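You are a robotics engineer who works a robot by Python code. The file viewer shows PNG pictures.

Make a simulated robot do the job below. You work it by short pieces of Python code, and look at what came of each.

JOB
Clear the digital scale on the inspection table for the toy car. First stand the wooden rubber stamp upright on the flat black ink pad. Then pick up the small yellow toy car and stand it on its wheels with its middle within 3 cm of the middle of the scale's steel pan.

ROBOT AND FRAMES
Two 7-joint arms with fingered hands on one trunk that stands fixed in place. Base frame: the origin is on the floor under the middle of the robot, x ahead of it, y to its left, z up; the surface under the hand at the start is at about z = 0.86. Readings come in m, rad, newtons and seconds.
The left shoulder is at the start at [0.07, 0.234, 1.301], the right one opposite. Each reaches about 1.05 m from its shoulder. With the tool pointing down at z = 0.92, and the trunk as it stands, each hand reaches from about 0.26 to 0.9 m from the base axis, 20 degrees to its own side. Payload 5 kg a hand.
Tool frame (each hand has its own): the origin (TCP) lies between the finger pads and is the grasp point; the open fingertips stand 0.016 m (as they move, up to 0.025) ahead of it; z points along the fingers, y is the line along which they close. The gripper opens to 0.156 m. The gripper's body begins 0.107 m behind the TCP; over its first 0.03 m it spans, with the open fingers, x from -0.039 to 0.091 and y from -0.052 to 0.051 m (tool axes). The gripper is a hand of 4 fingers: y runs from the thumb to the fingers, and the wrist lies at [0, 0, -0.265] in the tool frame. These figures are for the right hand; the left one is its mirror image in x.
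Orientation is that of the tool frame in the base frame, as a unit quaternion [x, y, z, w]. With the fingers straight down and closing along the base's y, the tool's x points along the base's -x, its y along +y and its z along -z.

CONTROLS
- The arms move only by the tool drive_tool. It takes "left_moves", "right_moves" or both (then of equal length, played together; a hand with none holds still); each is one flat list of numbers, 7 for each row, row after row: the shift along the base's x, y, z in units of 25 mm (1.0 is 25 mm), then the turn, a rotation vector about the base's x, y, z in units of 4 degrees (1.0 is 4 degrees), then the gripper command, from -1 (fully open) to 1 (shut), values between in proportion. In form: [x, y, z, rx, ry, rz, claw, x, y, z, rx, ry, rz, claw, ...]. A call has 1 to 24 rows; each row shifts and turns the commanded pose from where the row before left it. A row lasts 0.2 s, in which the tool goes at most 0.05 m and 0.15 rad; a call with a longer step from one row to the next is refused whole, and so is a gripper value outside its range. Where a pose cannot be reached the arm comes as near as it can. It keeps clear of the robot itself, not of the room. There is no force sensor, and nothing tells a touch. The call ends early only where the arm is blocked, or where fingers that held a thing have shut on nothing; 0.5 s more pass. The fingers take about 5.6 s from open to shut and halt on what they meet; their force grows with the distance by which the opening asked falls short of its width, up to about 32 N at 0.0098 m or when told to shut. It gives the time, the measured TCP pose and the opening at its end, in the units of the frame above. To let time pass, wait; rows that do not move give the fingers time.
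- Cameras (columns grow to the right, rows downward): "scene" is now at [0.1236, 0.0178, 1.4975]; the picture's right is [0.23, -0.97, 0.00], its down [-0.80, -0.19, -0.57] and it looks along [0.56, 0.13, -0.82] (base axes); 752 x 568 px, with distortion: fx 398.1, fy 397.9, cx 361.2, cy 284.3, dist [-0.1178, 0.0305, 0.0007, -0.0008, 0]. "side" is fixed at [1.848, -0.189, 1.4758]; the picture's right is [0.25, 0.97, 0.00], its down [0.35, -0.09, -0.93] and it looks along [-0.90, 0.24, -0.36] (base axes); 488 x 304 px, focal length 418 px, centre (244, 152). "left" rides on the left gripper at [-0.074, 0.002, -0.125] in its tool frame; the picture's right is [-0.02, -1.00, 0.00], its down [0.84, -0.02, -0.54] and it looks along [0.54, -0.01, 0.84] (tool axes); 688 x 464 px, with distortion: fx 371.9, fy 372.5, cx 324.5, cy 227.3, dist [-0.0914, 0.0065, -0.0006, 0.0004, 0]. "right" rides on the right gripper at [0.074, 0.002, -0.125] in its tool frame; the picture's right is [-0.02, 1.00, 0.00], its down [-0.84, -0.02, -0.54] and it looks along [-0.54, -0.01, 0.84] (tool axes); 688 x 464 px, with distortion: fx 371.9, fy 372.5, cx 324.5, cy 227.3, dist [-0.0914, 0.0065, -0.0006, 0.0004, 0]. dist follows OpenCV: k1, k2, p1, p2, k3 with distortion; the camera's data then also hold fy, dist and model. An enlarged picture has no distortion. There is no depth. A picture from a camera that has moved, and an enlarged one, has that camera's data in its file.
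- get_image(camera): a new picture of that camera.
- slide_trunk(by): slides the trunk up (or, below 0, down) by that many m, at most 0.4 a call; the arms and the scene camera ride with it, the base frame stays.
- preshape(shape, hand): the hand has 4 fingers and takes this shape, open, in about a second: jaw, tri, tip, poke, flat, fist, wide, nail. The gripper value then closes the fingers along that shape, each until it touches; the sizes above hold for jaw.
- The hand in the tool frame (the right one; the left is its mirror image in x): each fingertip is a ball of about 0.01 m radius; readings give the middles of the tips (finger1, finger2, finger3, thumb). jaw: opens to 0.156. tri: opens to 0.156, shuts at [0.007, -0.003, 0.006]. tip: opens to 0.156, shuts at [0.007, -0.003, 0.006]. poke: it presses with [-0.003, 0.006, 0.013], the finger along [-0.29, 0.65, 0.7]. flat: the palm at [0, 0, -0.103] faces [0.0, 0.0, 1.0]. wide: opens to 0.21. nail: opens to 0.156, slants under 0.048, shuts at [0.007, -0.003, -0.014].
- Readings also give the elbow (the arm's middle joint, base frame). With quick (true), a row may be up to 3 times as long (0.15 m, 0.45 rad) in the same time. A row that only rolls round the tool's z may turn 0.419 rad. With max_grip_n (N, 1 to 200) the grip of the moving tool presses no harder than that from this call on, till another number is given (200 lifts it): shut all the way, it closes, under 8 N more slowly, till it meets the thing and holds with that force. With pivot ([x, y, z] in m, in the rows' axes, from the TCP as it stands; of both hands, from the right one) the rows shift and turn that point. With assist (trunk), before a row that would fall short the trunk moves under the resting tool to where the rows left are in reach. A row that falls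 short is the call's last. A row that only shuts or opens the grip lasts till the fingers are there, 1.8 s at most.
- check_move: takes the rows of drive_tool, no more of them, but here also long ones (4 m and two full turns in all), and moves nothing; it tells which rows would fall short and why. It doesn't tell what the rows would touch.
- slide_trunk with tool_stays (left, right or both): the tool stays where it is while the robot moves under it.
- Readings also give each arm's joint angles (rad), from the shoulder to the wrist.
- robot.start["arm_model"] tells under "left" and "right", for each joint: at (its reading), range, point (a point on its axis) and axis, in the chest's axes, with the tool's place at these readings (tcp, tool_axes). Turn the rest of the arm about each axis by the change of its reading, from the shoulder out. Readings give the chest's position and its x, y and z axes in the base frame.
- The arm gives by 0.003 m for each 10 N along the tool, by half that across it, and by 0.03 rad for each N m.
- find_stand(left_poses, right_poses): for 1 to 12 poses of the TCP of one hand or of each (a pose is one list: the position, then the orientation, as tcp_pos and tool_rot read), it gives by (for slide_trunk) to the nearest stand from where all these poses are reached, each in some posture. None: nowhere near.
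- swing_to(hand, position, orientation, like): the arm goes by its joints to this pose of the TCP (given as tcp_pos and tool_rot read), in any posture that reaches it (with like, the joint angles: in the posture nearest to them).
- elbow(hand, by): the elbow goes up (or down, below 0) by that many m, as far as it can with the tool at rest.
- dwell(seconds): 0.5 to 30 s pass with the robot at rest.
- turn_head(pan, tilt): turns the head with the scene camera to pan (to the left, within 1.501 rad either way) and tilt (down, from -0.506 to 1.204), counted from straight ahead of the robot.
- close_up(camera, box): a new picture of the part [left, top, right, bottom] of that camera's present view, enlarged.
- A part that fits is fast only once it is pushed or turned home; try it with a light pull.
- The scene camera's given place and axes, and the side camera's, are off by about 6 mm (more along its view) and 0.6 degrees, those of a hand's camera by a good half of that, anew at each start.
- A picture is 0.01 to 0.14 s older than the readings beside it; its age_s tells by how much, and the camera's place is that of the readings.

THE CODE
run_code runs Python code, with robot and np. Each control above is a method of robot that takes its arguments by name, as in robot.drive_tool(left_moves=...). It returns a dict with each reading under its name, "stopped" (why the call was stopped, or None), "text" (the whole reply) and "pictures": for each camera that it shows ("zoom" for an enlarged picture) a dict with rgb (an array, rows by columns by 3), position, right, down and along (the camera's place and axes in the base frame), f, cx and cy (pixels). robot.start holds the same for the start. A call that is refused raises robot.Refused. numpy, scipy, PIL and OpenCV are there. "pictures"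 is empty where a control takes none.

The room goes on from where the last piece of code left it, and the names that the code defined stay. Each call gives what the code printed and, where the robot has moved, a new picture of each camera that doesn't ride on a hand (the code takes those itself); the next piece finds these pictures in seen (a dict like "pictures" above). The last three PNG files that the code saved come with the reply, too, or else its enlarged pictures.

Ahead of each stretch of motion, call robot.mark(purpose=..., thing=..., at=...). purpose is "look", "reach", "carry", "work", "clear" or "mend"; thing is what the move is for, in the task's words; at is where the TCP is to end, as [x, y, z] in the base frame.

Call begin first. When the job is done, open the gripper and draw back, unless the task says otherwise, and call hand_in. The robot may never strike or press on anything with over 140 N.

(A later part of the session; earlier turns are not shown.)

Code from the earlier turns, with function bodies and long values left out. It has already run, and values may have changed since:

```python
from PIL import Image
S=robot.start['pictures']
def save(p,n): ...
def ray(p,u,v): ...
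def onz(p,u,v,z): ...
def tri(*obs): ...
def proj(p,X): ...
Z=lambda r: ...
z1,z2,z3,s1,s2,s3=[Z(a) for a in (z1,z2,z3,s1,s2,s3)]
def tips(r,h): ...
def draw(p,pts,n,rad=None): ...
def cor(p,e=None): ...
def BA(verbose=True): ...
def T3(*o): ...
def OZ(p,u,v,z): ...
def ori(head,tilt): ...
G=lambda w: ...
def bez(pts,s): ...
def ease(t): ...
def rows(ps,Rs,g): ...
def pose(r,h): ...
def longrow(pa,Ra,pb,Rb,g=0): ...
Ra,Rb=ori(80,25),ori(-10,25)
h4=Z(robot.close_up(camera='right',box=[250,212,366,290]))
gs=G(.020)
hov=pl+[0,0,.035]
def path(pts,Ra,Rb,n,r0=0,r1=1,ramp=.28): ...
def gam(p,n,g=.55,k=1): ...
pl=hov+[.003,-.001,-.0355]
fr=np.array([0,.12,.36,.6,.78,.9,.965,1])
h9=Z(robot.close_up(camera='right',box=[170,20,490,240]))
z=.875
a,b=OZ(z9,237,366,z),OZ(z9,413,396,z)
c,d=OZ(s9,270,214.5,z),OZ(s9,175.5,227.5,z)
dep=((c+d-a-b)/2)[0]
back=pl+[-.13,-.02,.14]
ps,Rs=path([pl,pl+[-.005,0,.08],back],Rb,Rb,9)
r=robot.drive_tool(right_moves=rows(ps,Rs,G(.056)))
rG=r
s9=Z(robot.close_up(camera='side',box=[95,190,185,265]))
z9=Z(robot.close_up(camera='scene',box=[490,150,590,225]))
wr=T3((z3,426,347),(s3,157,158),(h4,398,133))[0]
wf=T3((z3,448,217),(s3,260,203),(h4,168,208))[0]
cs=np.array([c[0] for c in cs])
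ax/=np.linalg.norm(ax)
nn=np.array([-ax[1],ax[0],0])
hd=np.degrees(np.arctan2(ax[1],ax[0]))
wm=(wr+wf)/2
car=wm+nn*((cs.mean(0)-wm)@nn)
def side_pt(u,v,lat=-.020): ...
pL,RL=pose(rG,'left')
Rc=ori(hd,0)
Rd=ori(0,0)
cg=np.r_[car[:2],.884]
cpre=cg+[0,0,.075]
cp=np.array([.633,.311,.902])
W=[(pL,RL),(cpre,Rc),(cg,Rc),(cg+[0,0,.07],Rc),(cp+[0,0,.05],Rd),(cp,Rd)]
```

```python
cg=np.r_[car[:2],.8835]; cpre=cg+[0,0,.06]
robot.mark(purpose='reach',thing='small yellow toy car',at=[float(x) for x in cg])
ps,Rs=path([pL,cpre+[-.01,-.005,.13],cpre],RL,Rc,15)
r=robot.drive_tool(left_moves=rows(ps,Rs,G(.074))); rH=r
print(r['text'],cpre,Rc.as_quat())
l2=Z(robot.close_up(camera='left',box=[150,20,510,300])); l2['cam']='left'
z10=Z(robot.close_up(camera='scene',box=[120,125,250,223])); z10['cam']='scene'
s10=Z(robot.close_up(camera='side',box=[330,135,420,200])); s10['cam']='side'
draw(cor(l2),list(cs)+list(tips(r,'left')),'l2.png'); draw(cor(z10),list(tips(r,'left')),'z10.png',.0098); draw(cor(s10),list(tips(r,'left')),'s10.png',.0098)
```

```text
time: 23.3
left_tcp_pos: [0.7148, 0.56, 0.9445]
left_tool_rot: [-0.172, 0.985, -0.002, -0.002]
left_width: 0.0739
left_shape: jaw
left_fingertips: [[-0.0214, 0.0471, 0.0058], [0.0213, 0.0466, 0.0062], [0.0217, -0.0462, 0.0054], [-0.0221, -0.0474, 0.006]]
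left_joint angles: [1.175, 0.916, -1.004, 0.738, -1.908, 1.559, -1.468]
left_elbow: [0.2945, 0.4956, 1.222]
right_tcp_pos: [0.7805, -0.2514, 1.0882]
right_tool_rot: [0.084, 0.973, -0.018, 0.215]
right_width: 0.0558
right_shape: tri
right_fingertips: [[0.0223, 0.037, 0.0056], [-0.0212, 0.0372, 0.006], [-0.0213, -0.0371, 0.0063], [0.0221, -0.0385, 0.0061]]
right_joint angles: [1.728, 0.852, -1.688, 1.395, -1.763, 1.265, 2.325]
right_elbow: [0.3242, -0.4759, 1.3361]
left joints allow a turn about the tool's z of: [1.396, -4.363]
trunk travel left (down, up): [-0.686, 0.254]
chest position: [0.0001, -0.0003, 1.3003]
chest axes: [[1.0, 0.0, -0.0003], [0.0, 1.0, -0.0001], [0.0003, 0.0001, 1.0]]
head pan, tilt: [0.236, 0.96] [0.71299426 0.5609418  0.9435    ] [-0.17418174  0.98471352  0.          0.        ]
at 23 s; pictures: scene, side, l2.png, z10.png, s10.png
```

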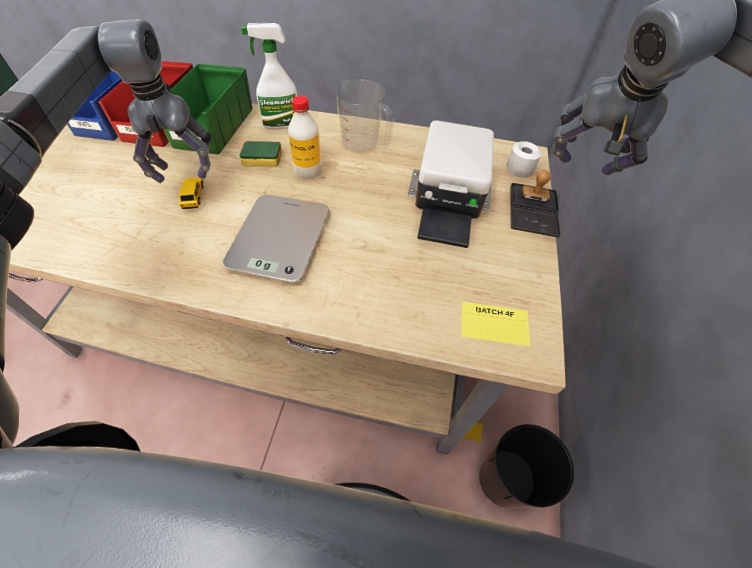

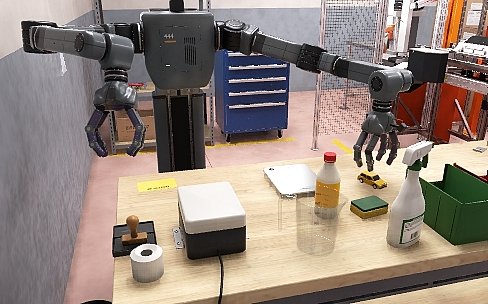

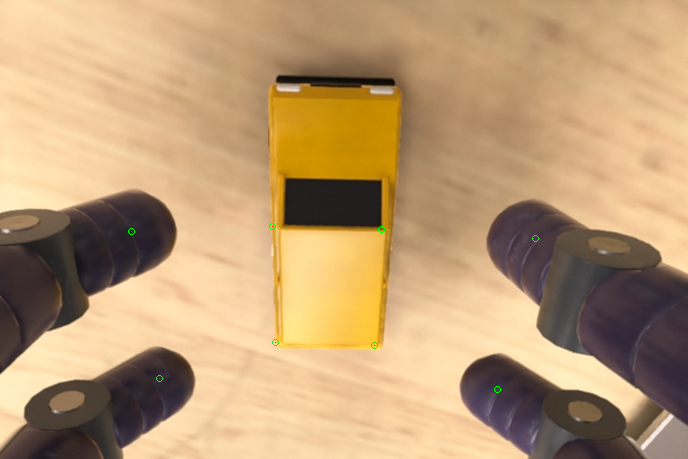

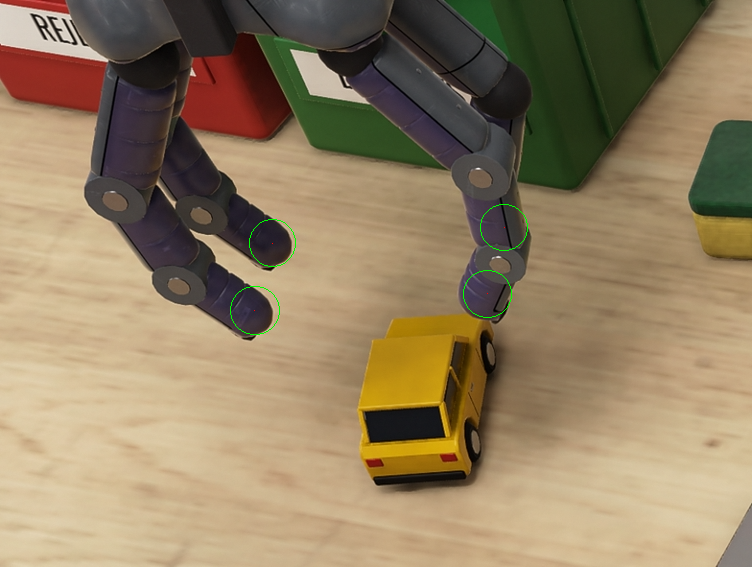

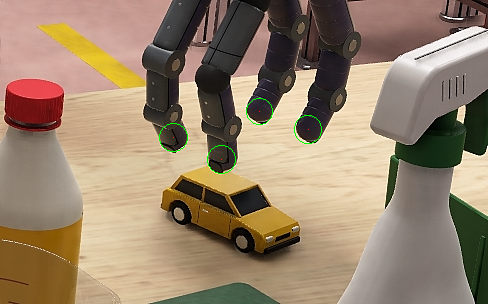

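```python
cg=cg+np.array([-.001,-.0008,-.0005])
ps,Rs=path([cpre,cg],Rc,Rc,6,ramp=.4)
r=robot.drive_tool(left_moves=rows(ps,Rs,[G(w) for w in np.linspace(.071,.060,6)]))
print(r['stopped'],r['time'],cg,r['left_tcp_pos'],r['left_width'],r['left_fingertips'])
assert r['stopped'] is None and np.linalg.norm(r['left_tcp_pos']-cg)<.004
gc=G(.028)
r=robot.drive_tool(left_moves=[0,0,0,0,0,0,gc],max_grip_n=10); rI=r
print(r['stopped'],r['time'],r['left_tcp_pos'],r['left_tool_rot'],r['left_width'],r['left_fingertips'])
l3=Z(robot.close_up(camera='left',box=[150,20,510,300])); l3['cam']='left'
z11=Z(robot.close_up(camera='scene',box=[120,125,250,223])); z11['cam']='scene'
s11=Z(robot.close_up(camera='side',box=[330,135,420,200])); s11['cam']='side'
save(l3,'l2.png');save(z11,'z10.png');gam(s11,'s10.png',.8,2)
```

```text
None 25.0 [0.71199426 0.5601418  0.883     ] [0.7124, 0.5603, 0.8838] 0.0568 [[-0.0218, 0.0379, 0.0057], [0.022, 0.0378, 0.0058], [0.022, -0.0372, 0.0056], [-0.0213, -0.0392, 0.0064]]
None 25.8 [0.712, 0.5593, 0.8841] [-0.172, 0.985, -0.002, -0.001] 0.0393 [[-0.0219, 0.0276, 0.0057], [0.0222, 0.0279, 0.0059], [0.0226, -0.0277, 0.006], [-0.0221, -0.0284, 0.0067]]
at 26 s; pictures: scene, side, l2.png, z10.png, s10.png
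```

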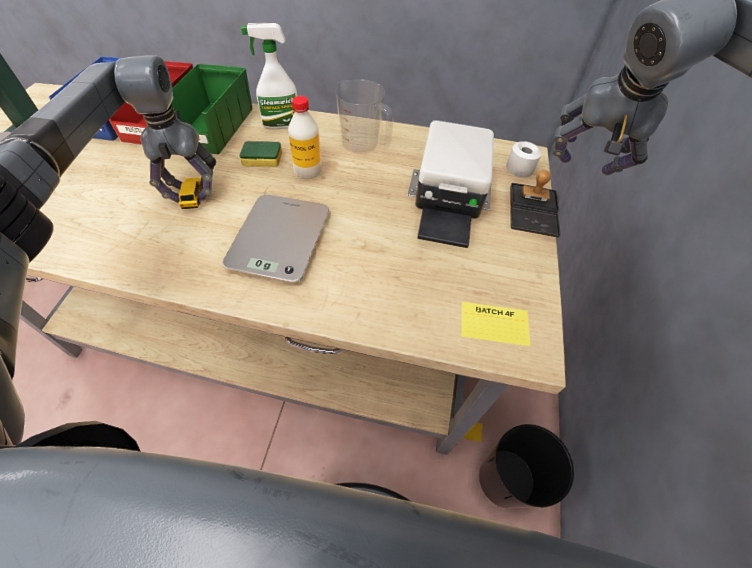

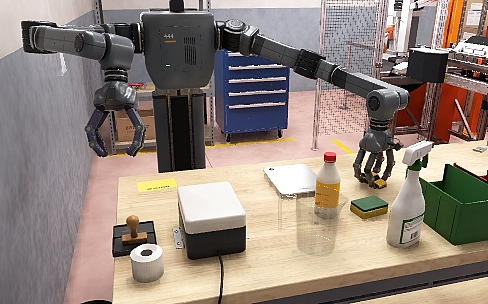

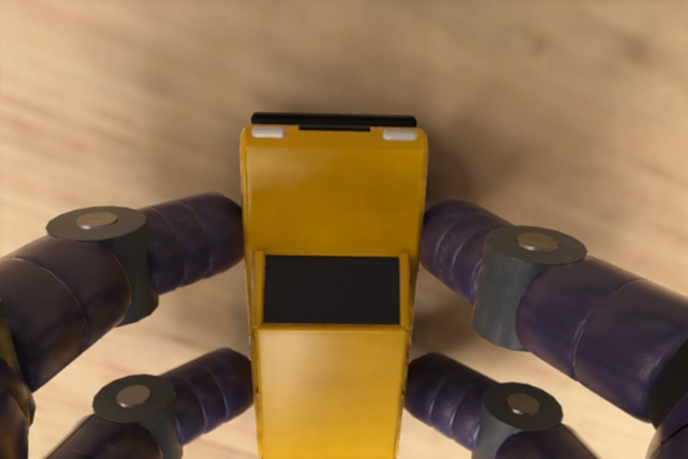

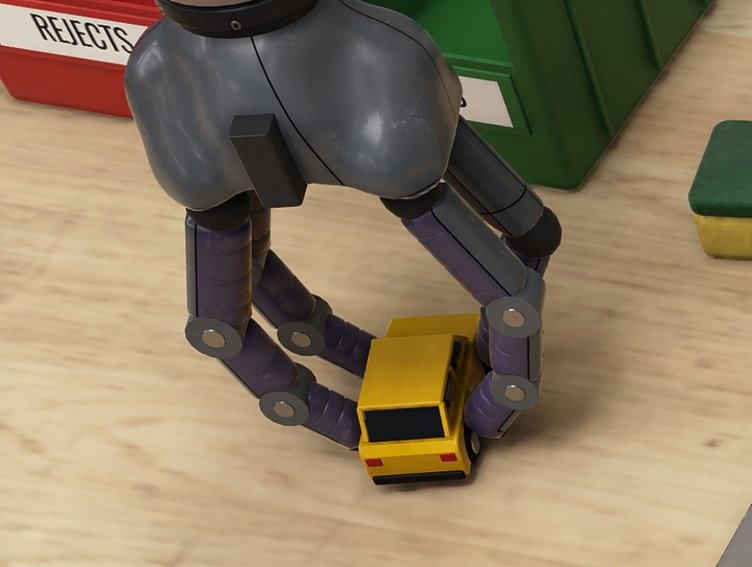

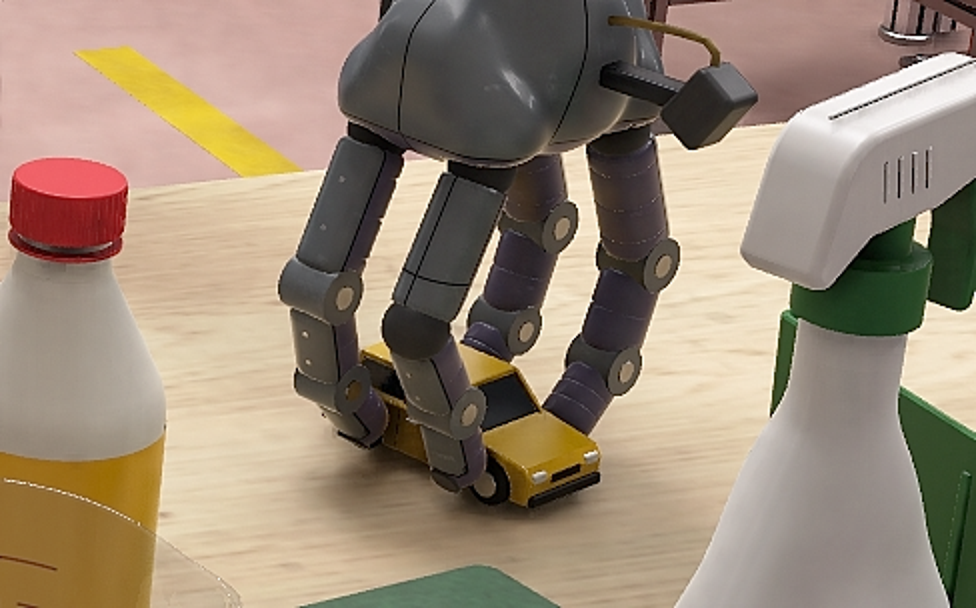

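```python
e=[OZ(z1,*uv,.8785) for uv in [(92,410),(270,97),(305,81),(605,129),(630,170),(497,500),(450,523),(110,456)]]
pan=np.array([np.mean([e[i][0] for i in(2,3,6,7)]),np.mean([e[i][1] for i in(0,1,4,5)])]); print('pan',pan)
cp=np.array([pan[0]+.004,pan[1],cg[2]+.0175]); ch=cp+[0,0,.01]
robot.mark(purpose='carry',thing='small yellow toy car',at=[float(x) for x in cp])
ps,Rs=path([cg,cg+[0,0,.09],ch+[0,0,.08],ch],Rc,Rd,15,.12,.88,ramp=.35)
r=robot.drive_tool(left_moves=rows(ps,Rs,gc)); rJ=r
print(r['stopped'],r['time'],ch,r['left_tcp_pos'],r['left_tool_rot'],r['left_width'])
l4=Z(robot.close_up(camera='left',box=[150,20,510,300])); l4['cam']='left'
z12=Z(robot.close_up(camera='scene',box=[215,180,345,290])); z12['cam']='scene'
s12=Z(robot.close_up(camera='side',box=[255,148,325,200])); s12['cam']='side'
save(l4,'l2.png');save(z12,'z10.png');gam(s12,'s10.png',.9,2)
```

```text
pan [0.62985 0.31005]
None 29.1 [0.63385 0.31005 0.9105 ] [0.6348, 0.3098, 0.9107] [0.0, 1.0, -0.003, -0.001] 0.0386
at 29 s; pictures: scene, side, l2.png, z10.png, s10.png
```

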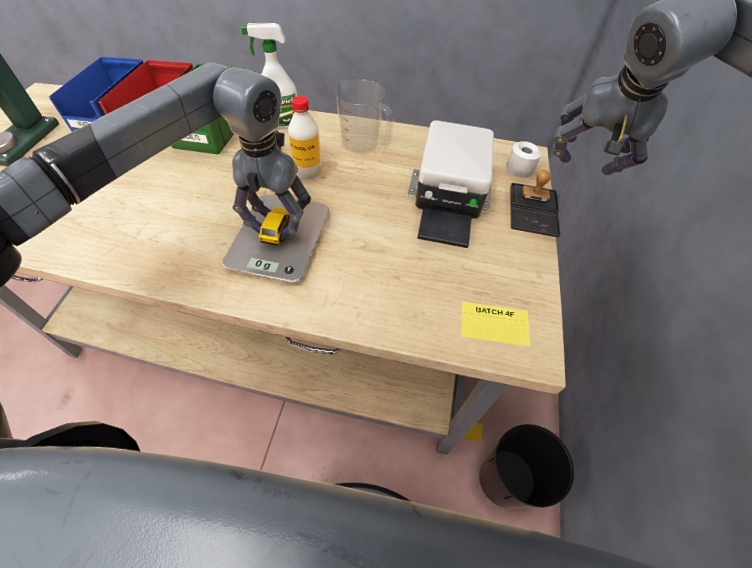

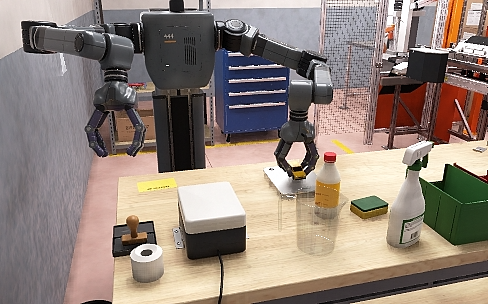

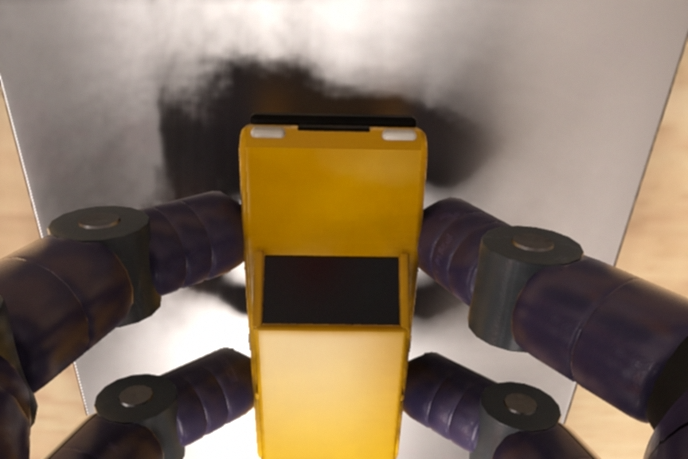

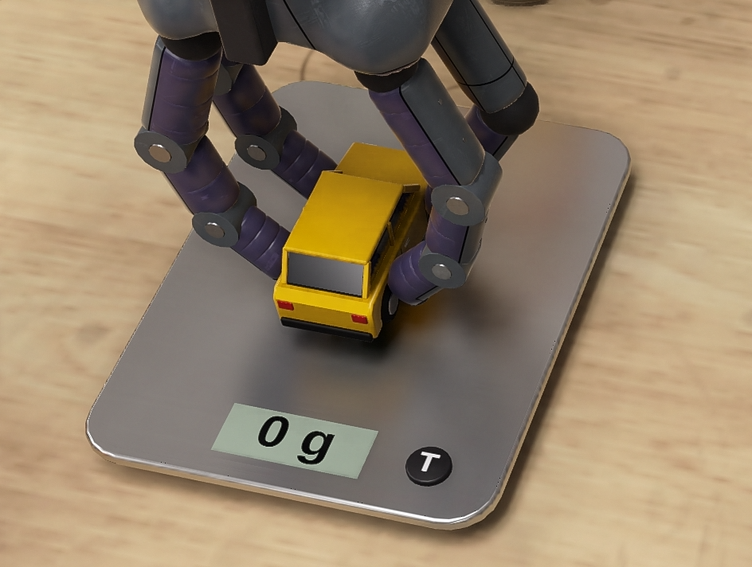

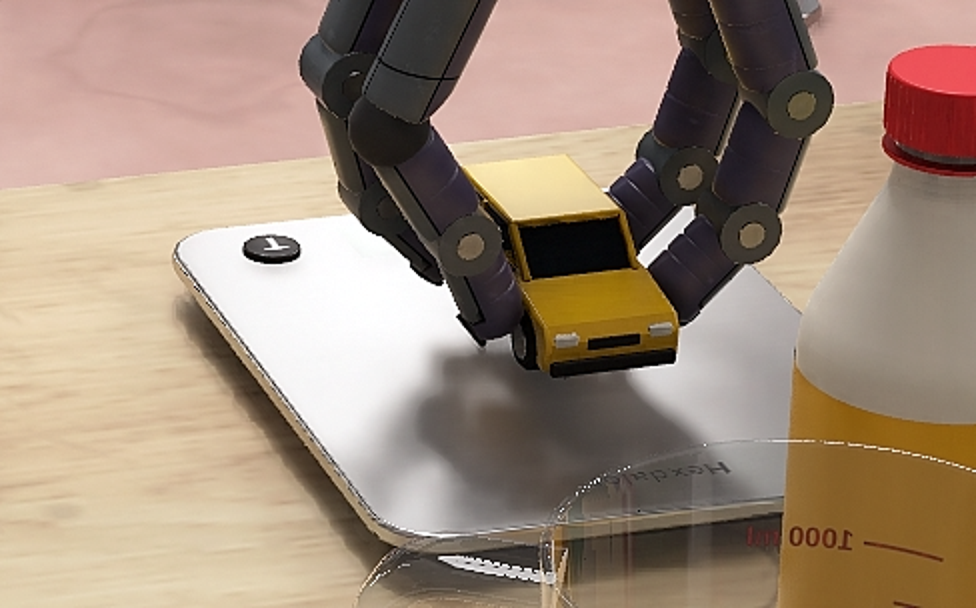

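```python
ps=[ch+(cp-ch)*f for f in (0,.45,.8,1)]
r=robot.drive_tool(left_moves=rows(ps,[Rd]*4,gc)); rK=r
print(r['stopped'],r['time'],cp,r['left_tcp_pos'],r['left_width'])
z13=Z(robot.close_up(camera='scene',box=[215,180,345,290])); z13['cam']='scene'
s13=Z(robot.close_up(camera='side',box=[255,148,325,200])); s13['cam']='side'
save(z13,'z10.png');gam(s13,'s10.png',.9,2)
```

```text
None 29.9 [0.63385 0.31005 0.9005 ] [0.6334, 0.3104, 0.9019] 0.0386
at 30 s; pictures: scene, side, z10.png, s10.png
```

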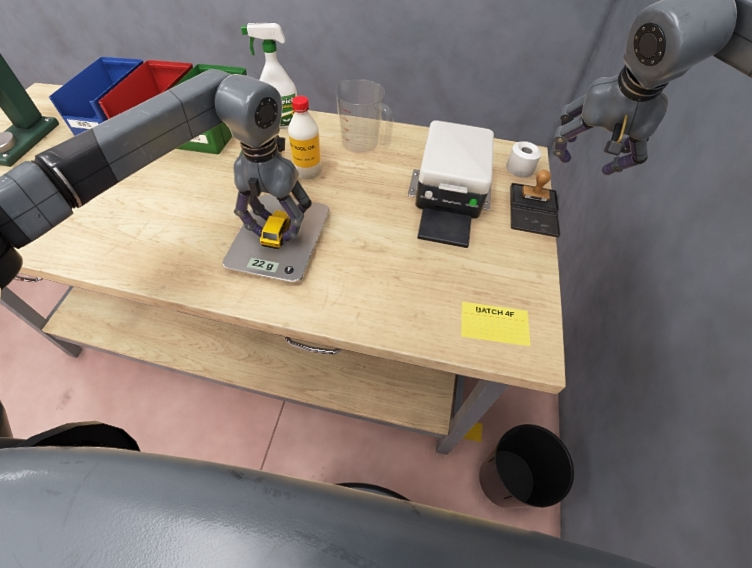

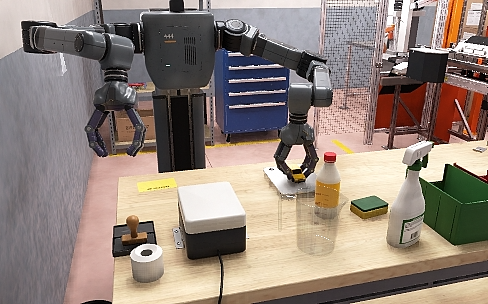

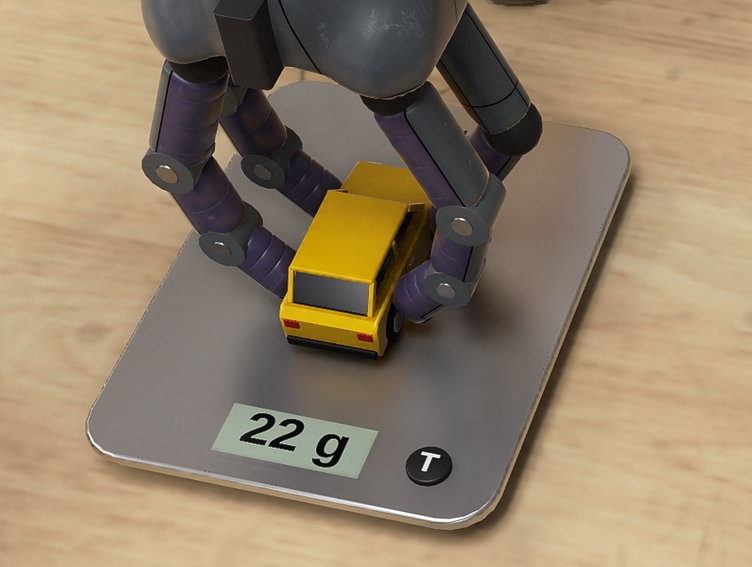

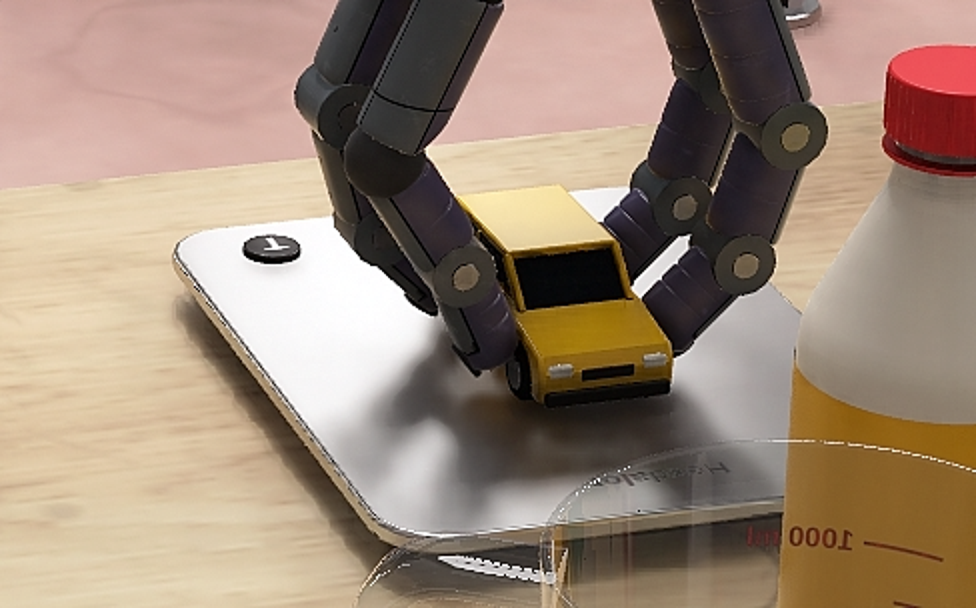

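```python
bk=cp+[-.04,.09,.19]
robot.mark(purpose='clear',thing='small yellow toy car',at=[float(x) for x in bk])
r=robot.drive_tool(left_moves=[0,0,0,0,0,0,G(.068)])
print(r['time'],r['left_width'],r['left_fingertips'])
assert min(abs(t[1]) for t in r['left_fingertips'])>.038
ps,Rs=path([cp,cp+[0,0,.09],cp+[0,0,.15],bk],Rd,Rd,10)
r=robot.drive_tool(left_moves=rows(ps,Rs,G(.10)))
print(r['stopped'],r['time'],r['left_tcp_pos'],r['left_width'])
z14=Z(robot.close_up(camera='scene',box=[215,180,345,290])); z14['cam']='scene'
s14=Z(robot.close_up(camera='side',box=[255,148,325,200])); s14['cam']='side'
z15=Z(robot.close_up(camera='scene',box=[400,130,580,260]))
save(z14,'z10.png');save(s14,'s10.png');save(z15,'z15.png')
```

```text
31.1 0.0674 [[-0.0219, 0.0427, 0.0061], [0.0221, 0.0433, 0.0062], [0.0218, -0.0427, 0.0057], [-0.0214, -0.0422, 0.0062]]
None 33.4 [0.5955, 0.4004, 1.0912] 0.0968
at 33 s; pictures: scene, side, z10.png, s10.png, z15.png
```

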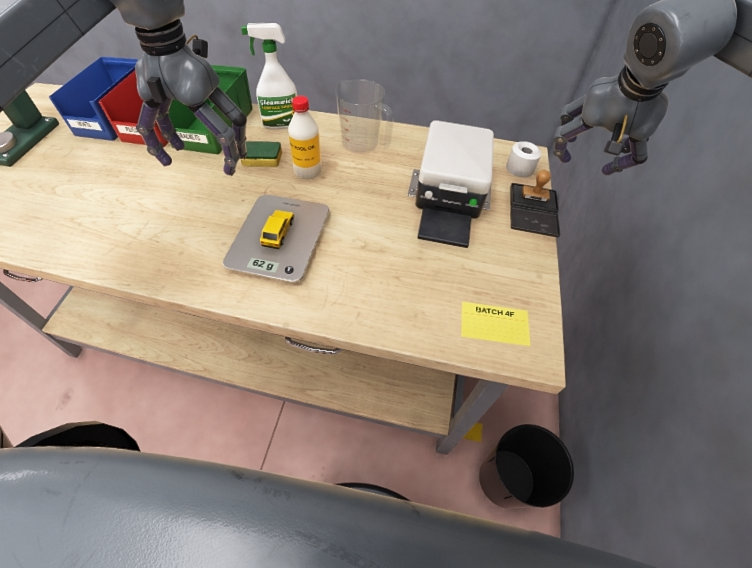

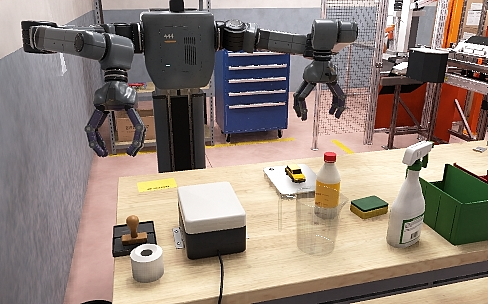

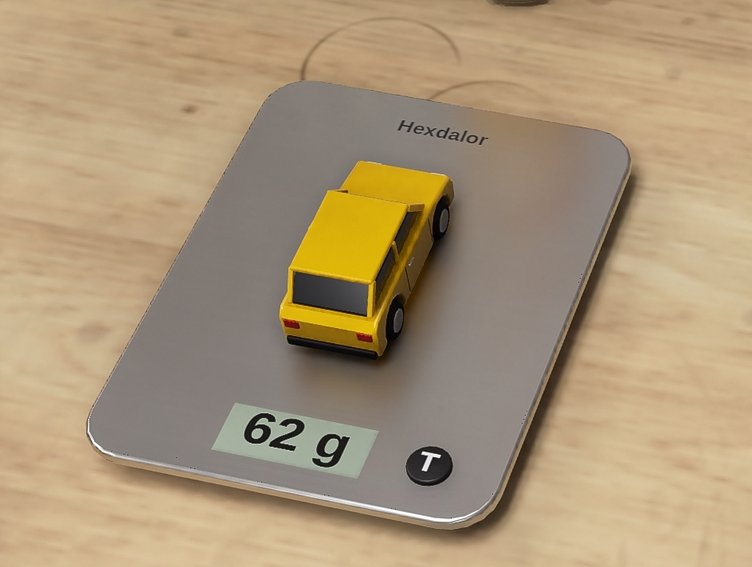

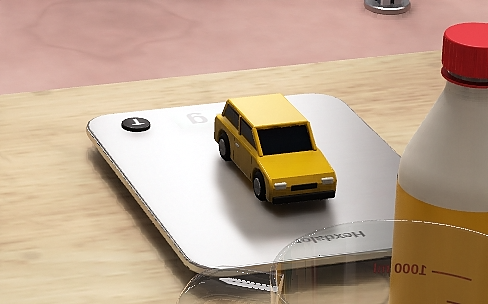

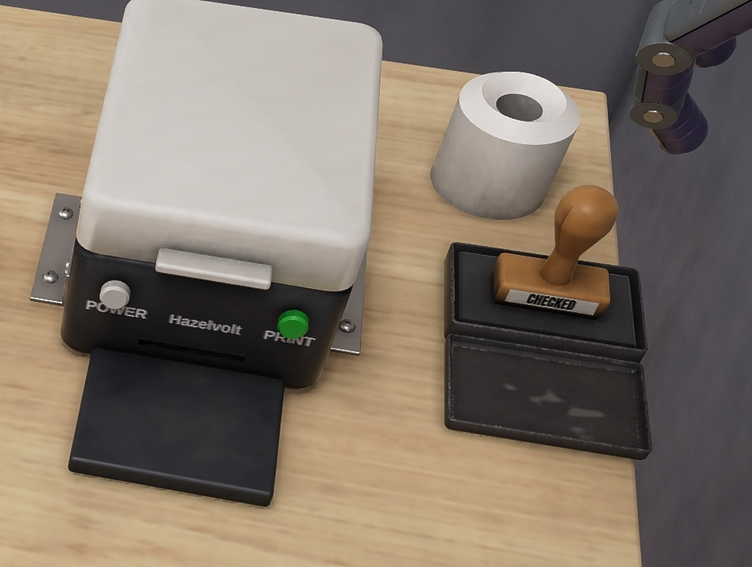

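```python
w1=T3((z14,398,320),(s14,222,148))[0]; w2=T3((z14,444,220),(s14,257,186))[0]
a=w2-w1; a[2]=0; a/=np.linalg.norm(a); c=(w1+w2)/2+.0214*np.array([-a[1],a[0],0])
print(w1,w2,'car middle',c,'offset',np.linalg.norm(c[:2]-pan))
s15=Z(robot.close_up(camera='side',box=[100,210,180,270]))
Image.fromarray(np.hstack([s2['rgb'],s15['rgb']]).astype('uint8')).save('cmp1.png')
Image.fromarray(np.vstack([S['scene']['rgb'][:400],seen['scene']['rgb'][:400]]).astype('uint8')).save('cmp2.png')
```

```text
[0.6063 0.2898 0.8867] [0.6631 0.29   0.8873] car middle [0.63462465 0.31129987 0.887     ] offset 0.00493552786171992
at 33 s; pictures: cmp1.png, cmp2.png
```

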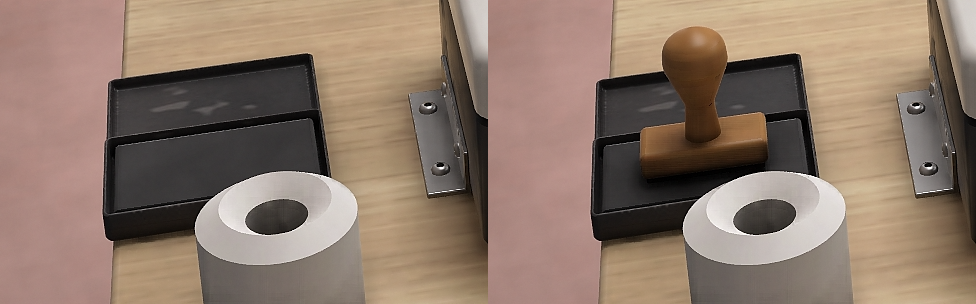

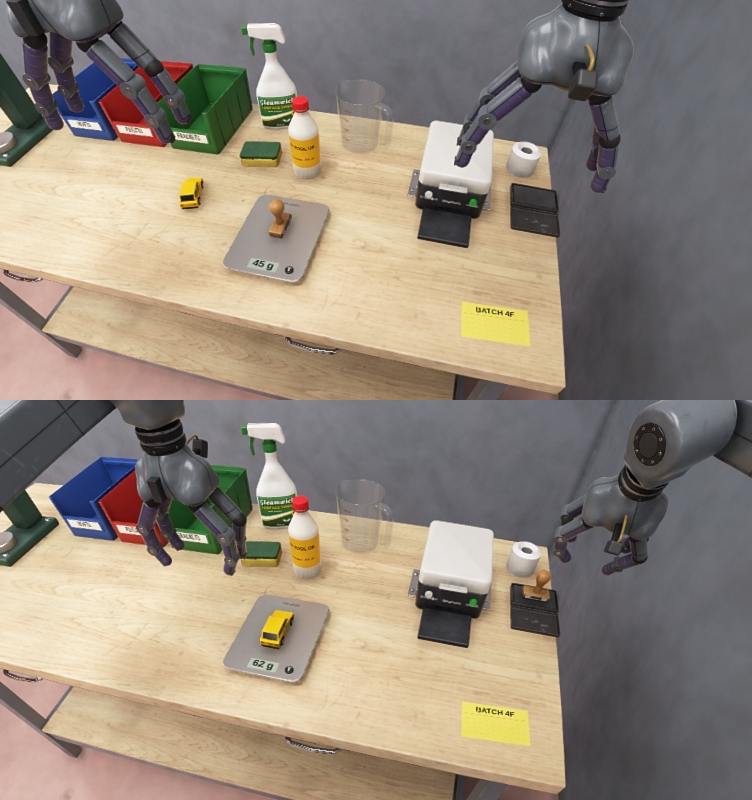

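Request:
hand_in()

```text
Handed in.
```

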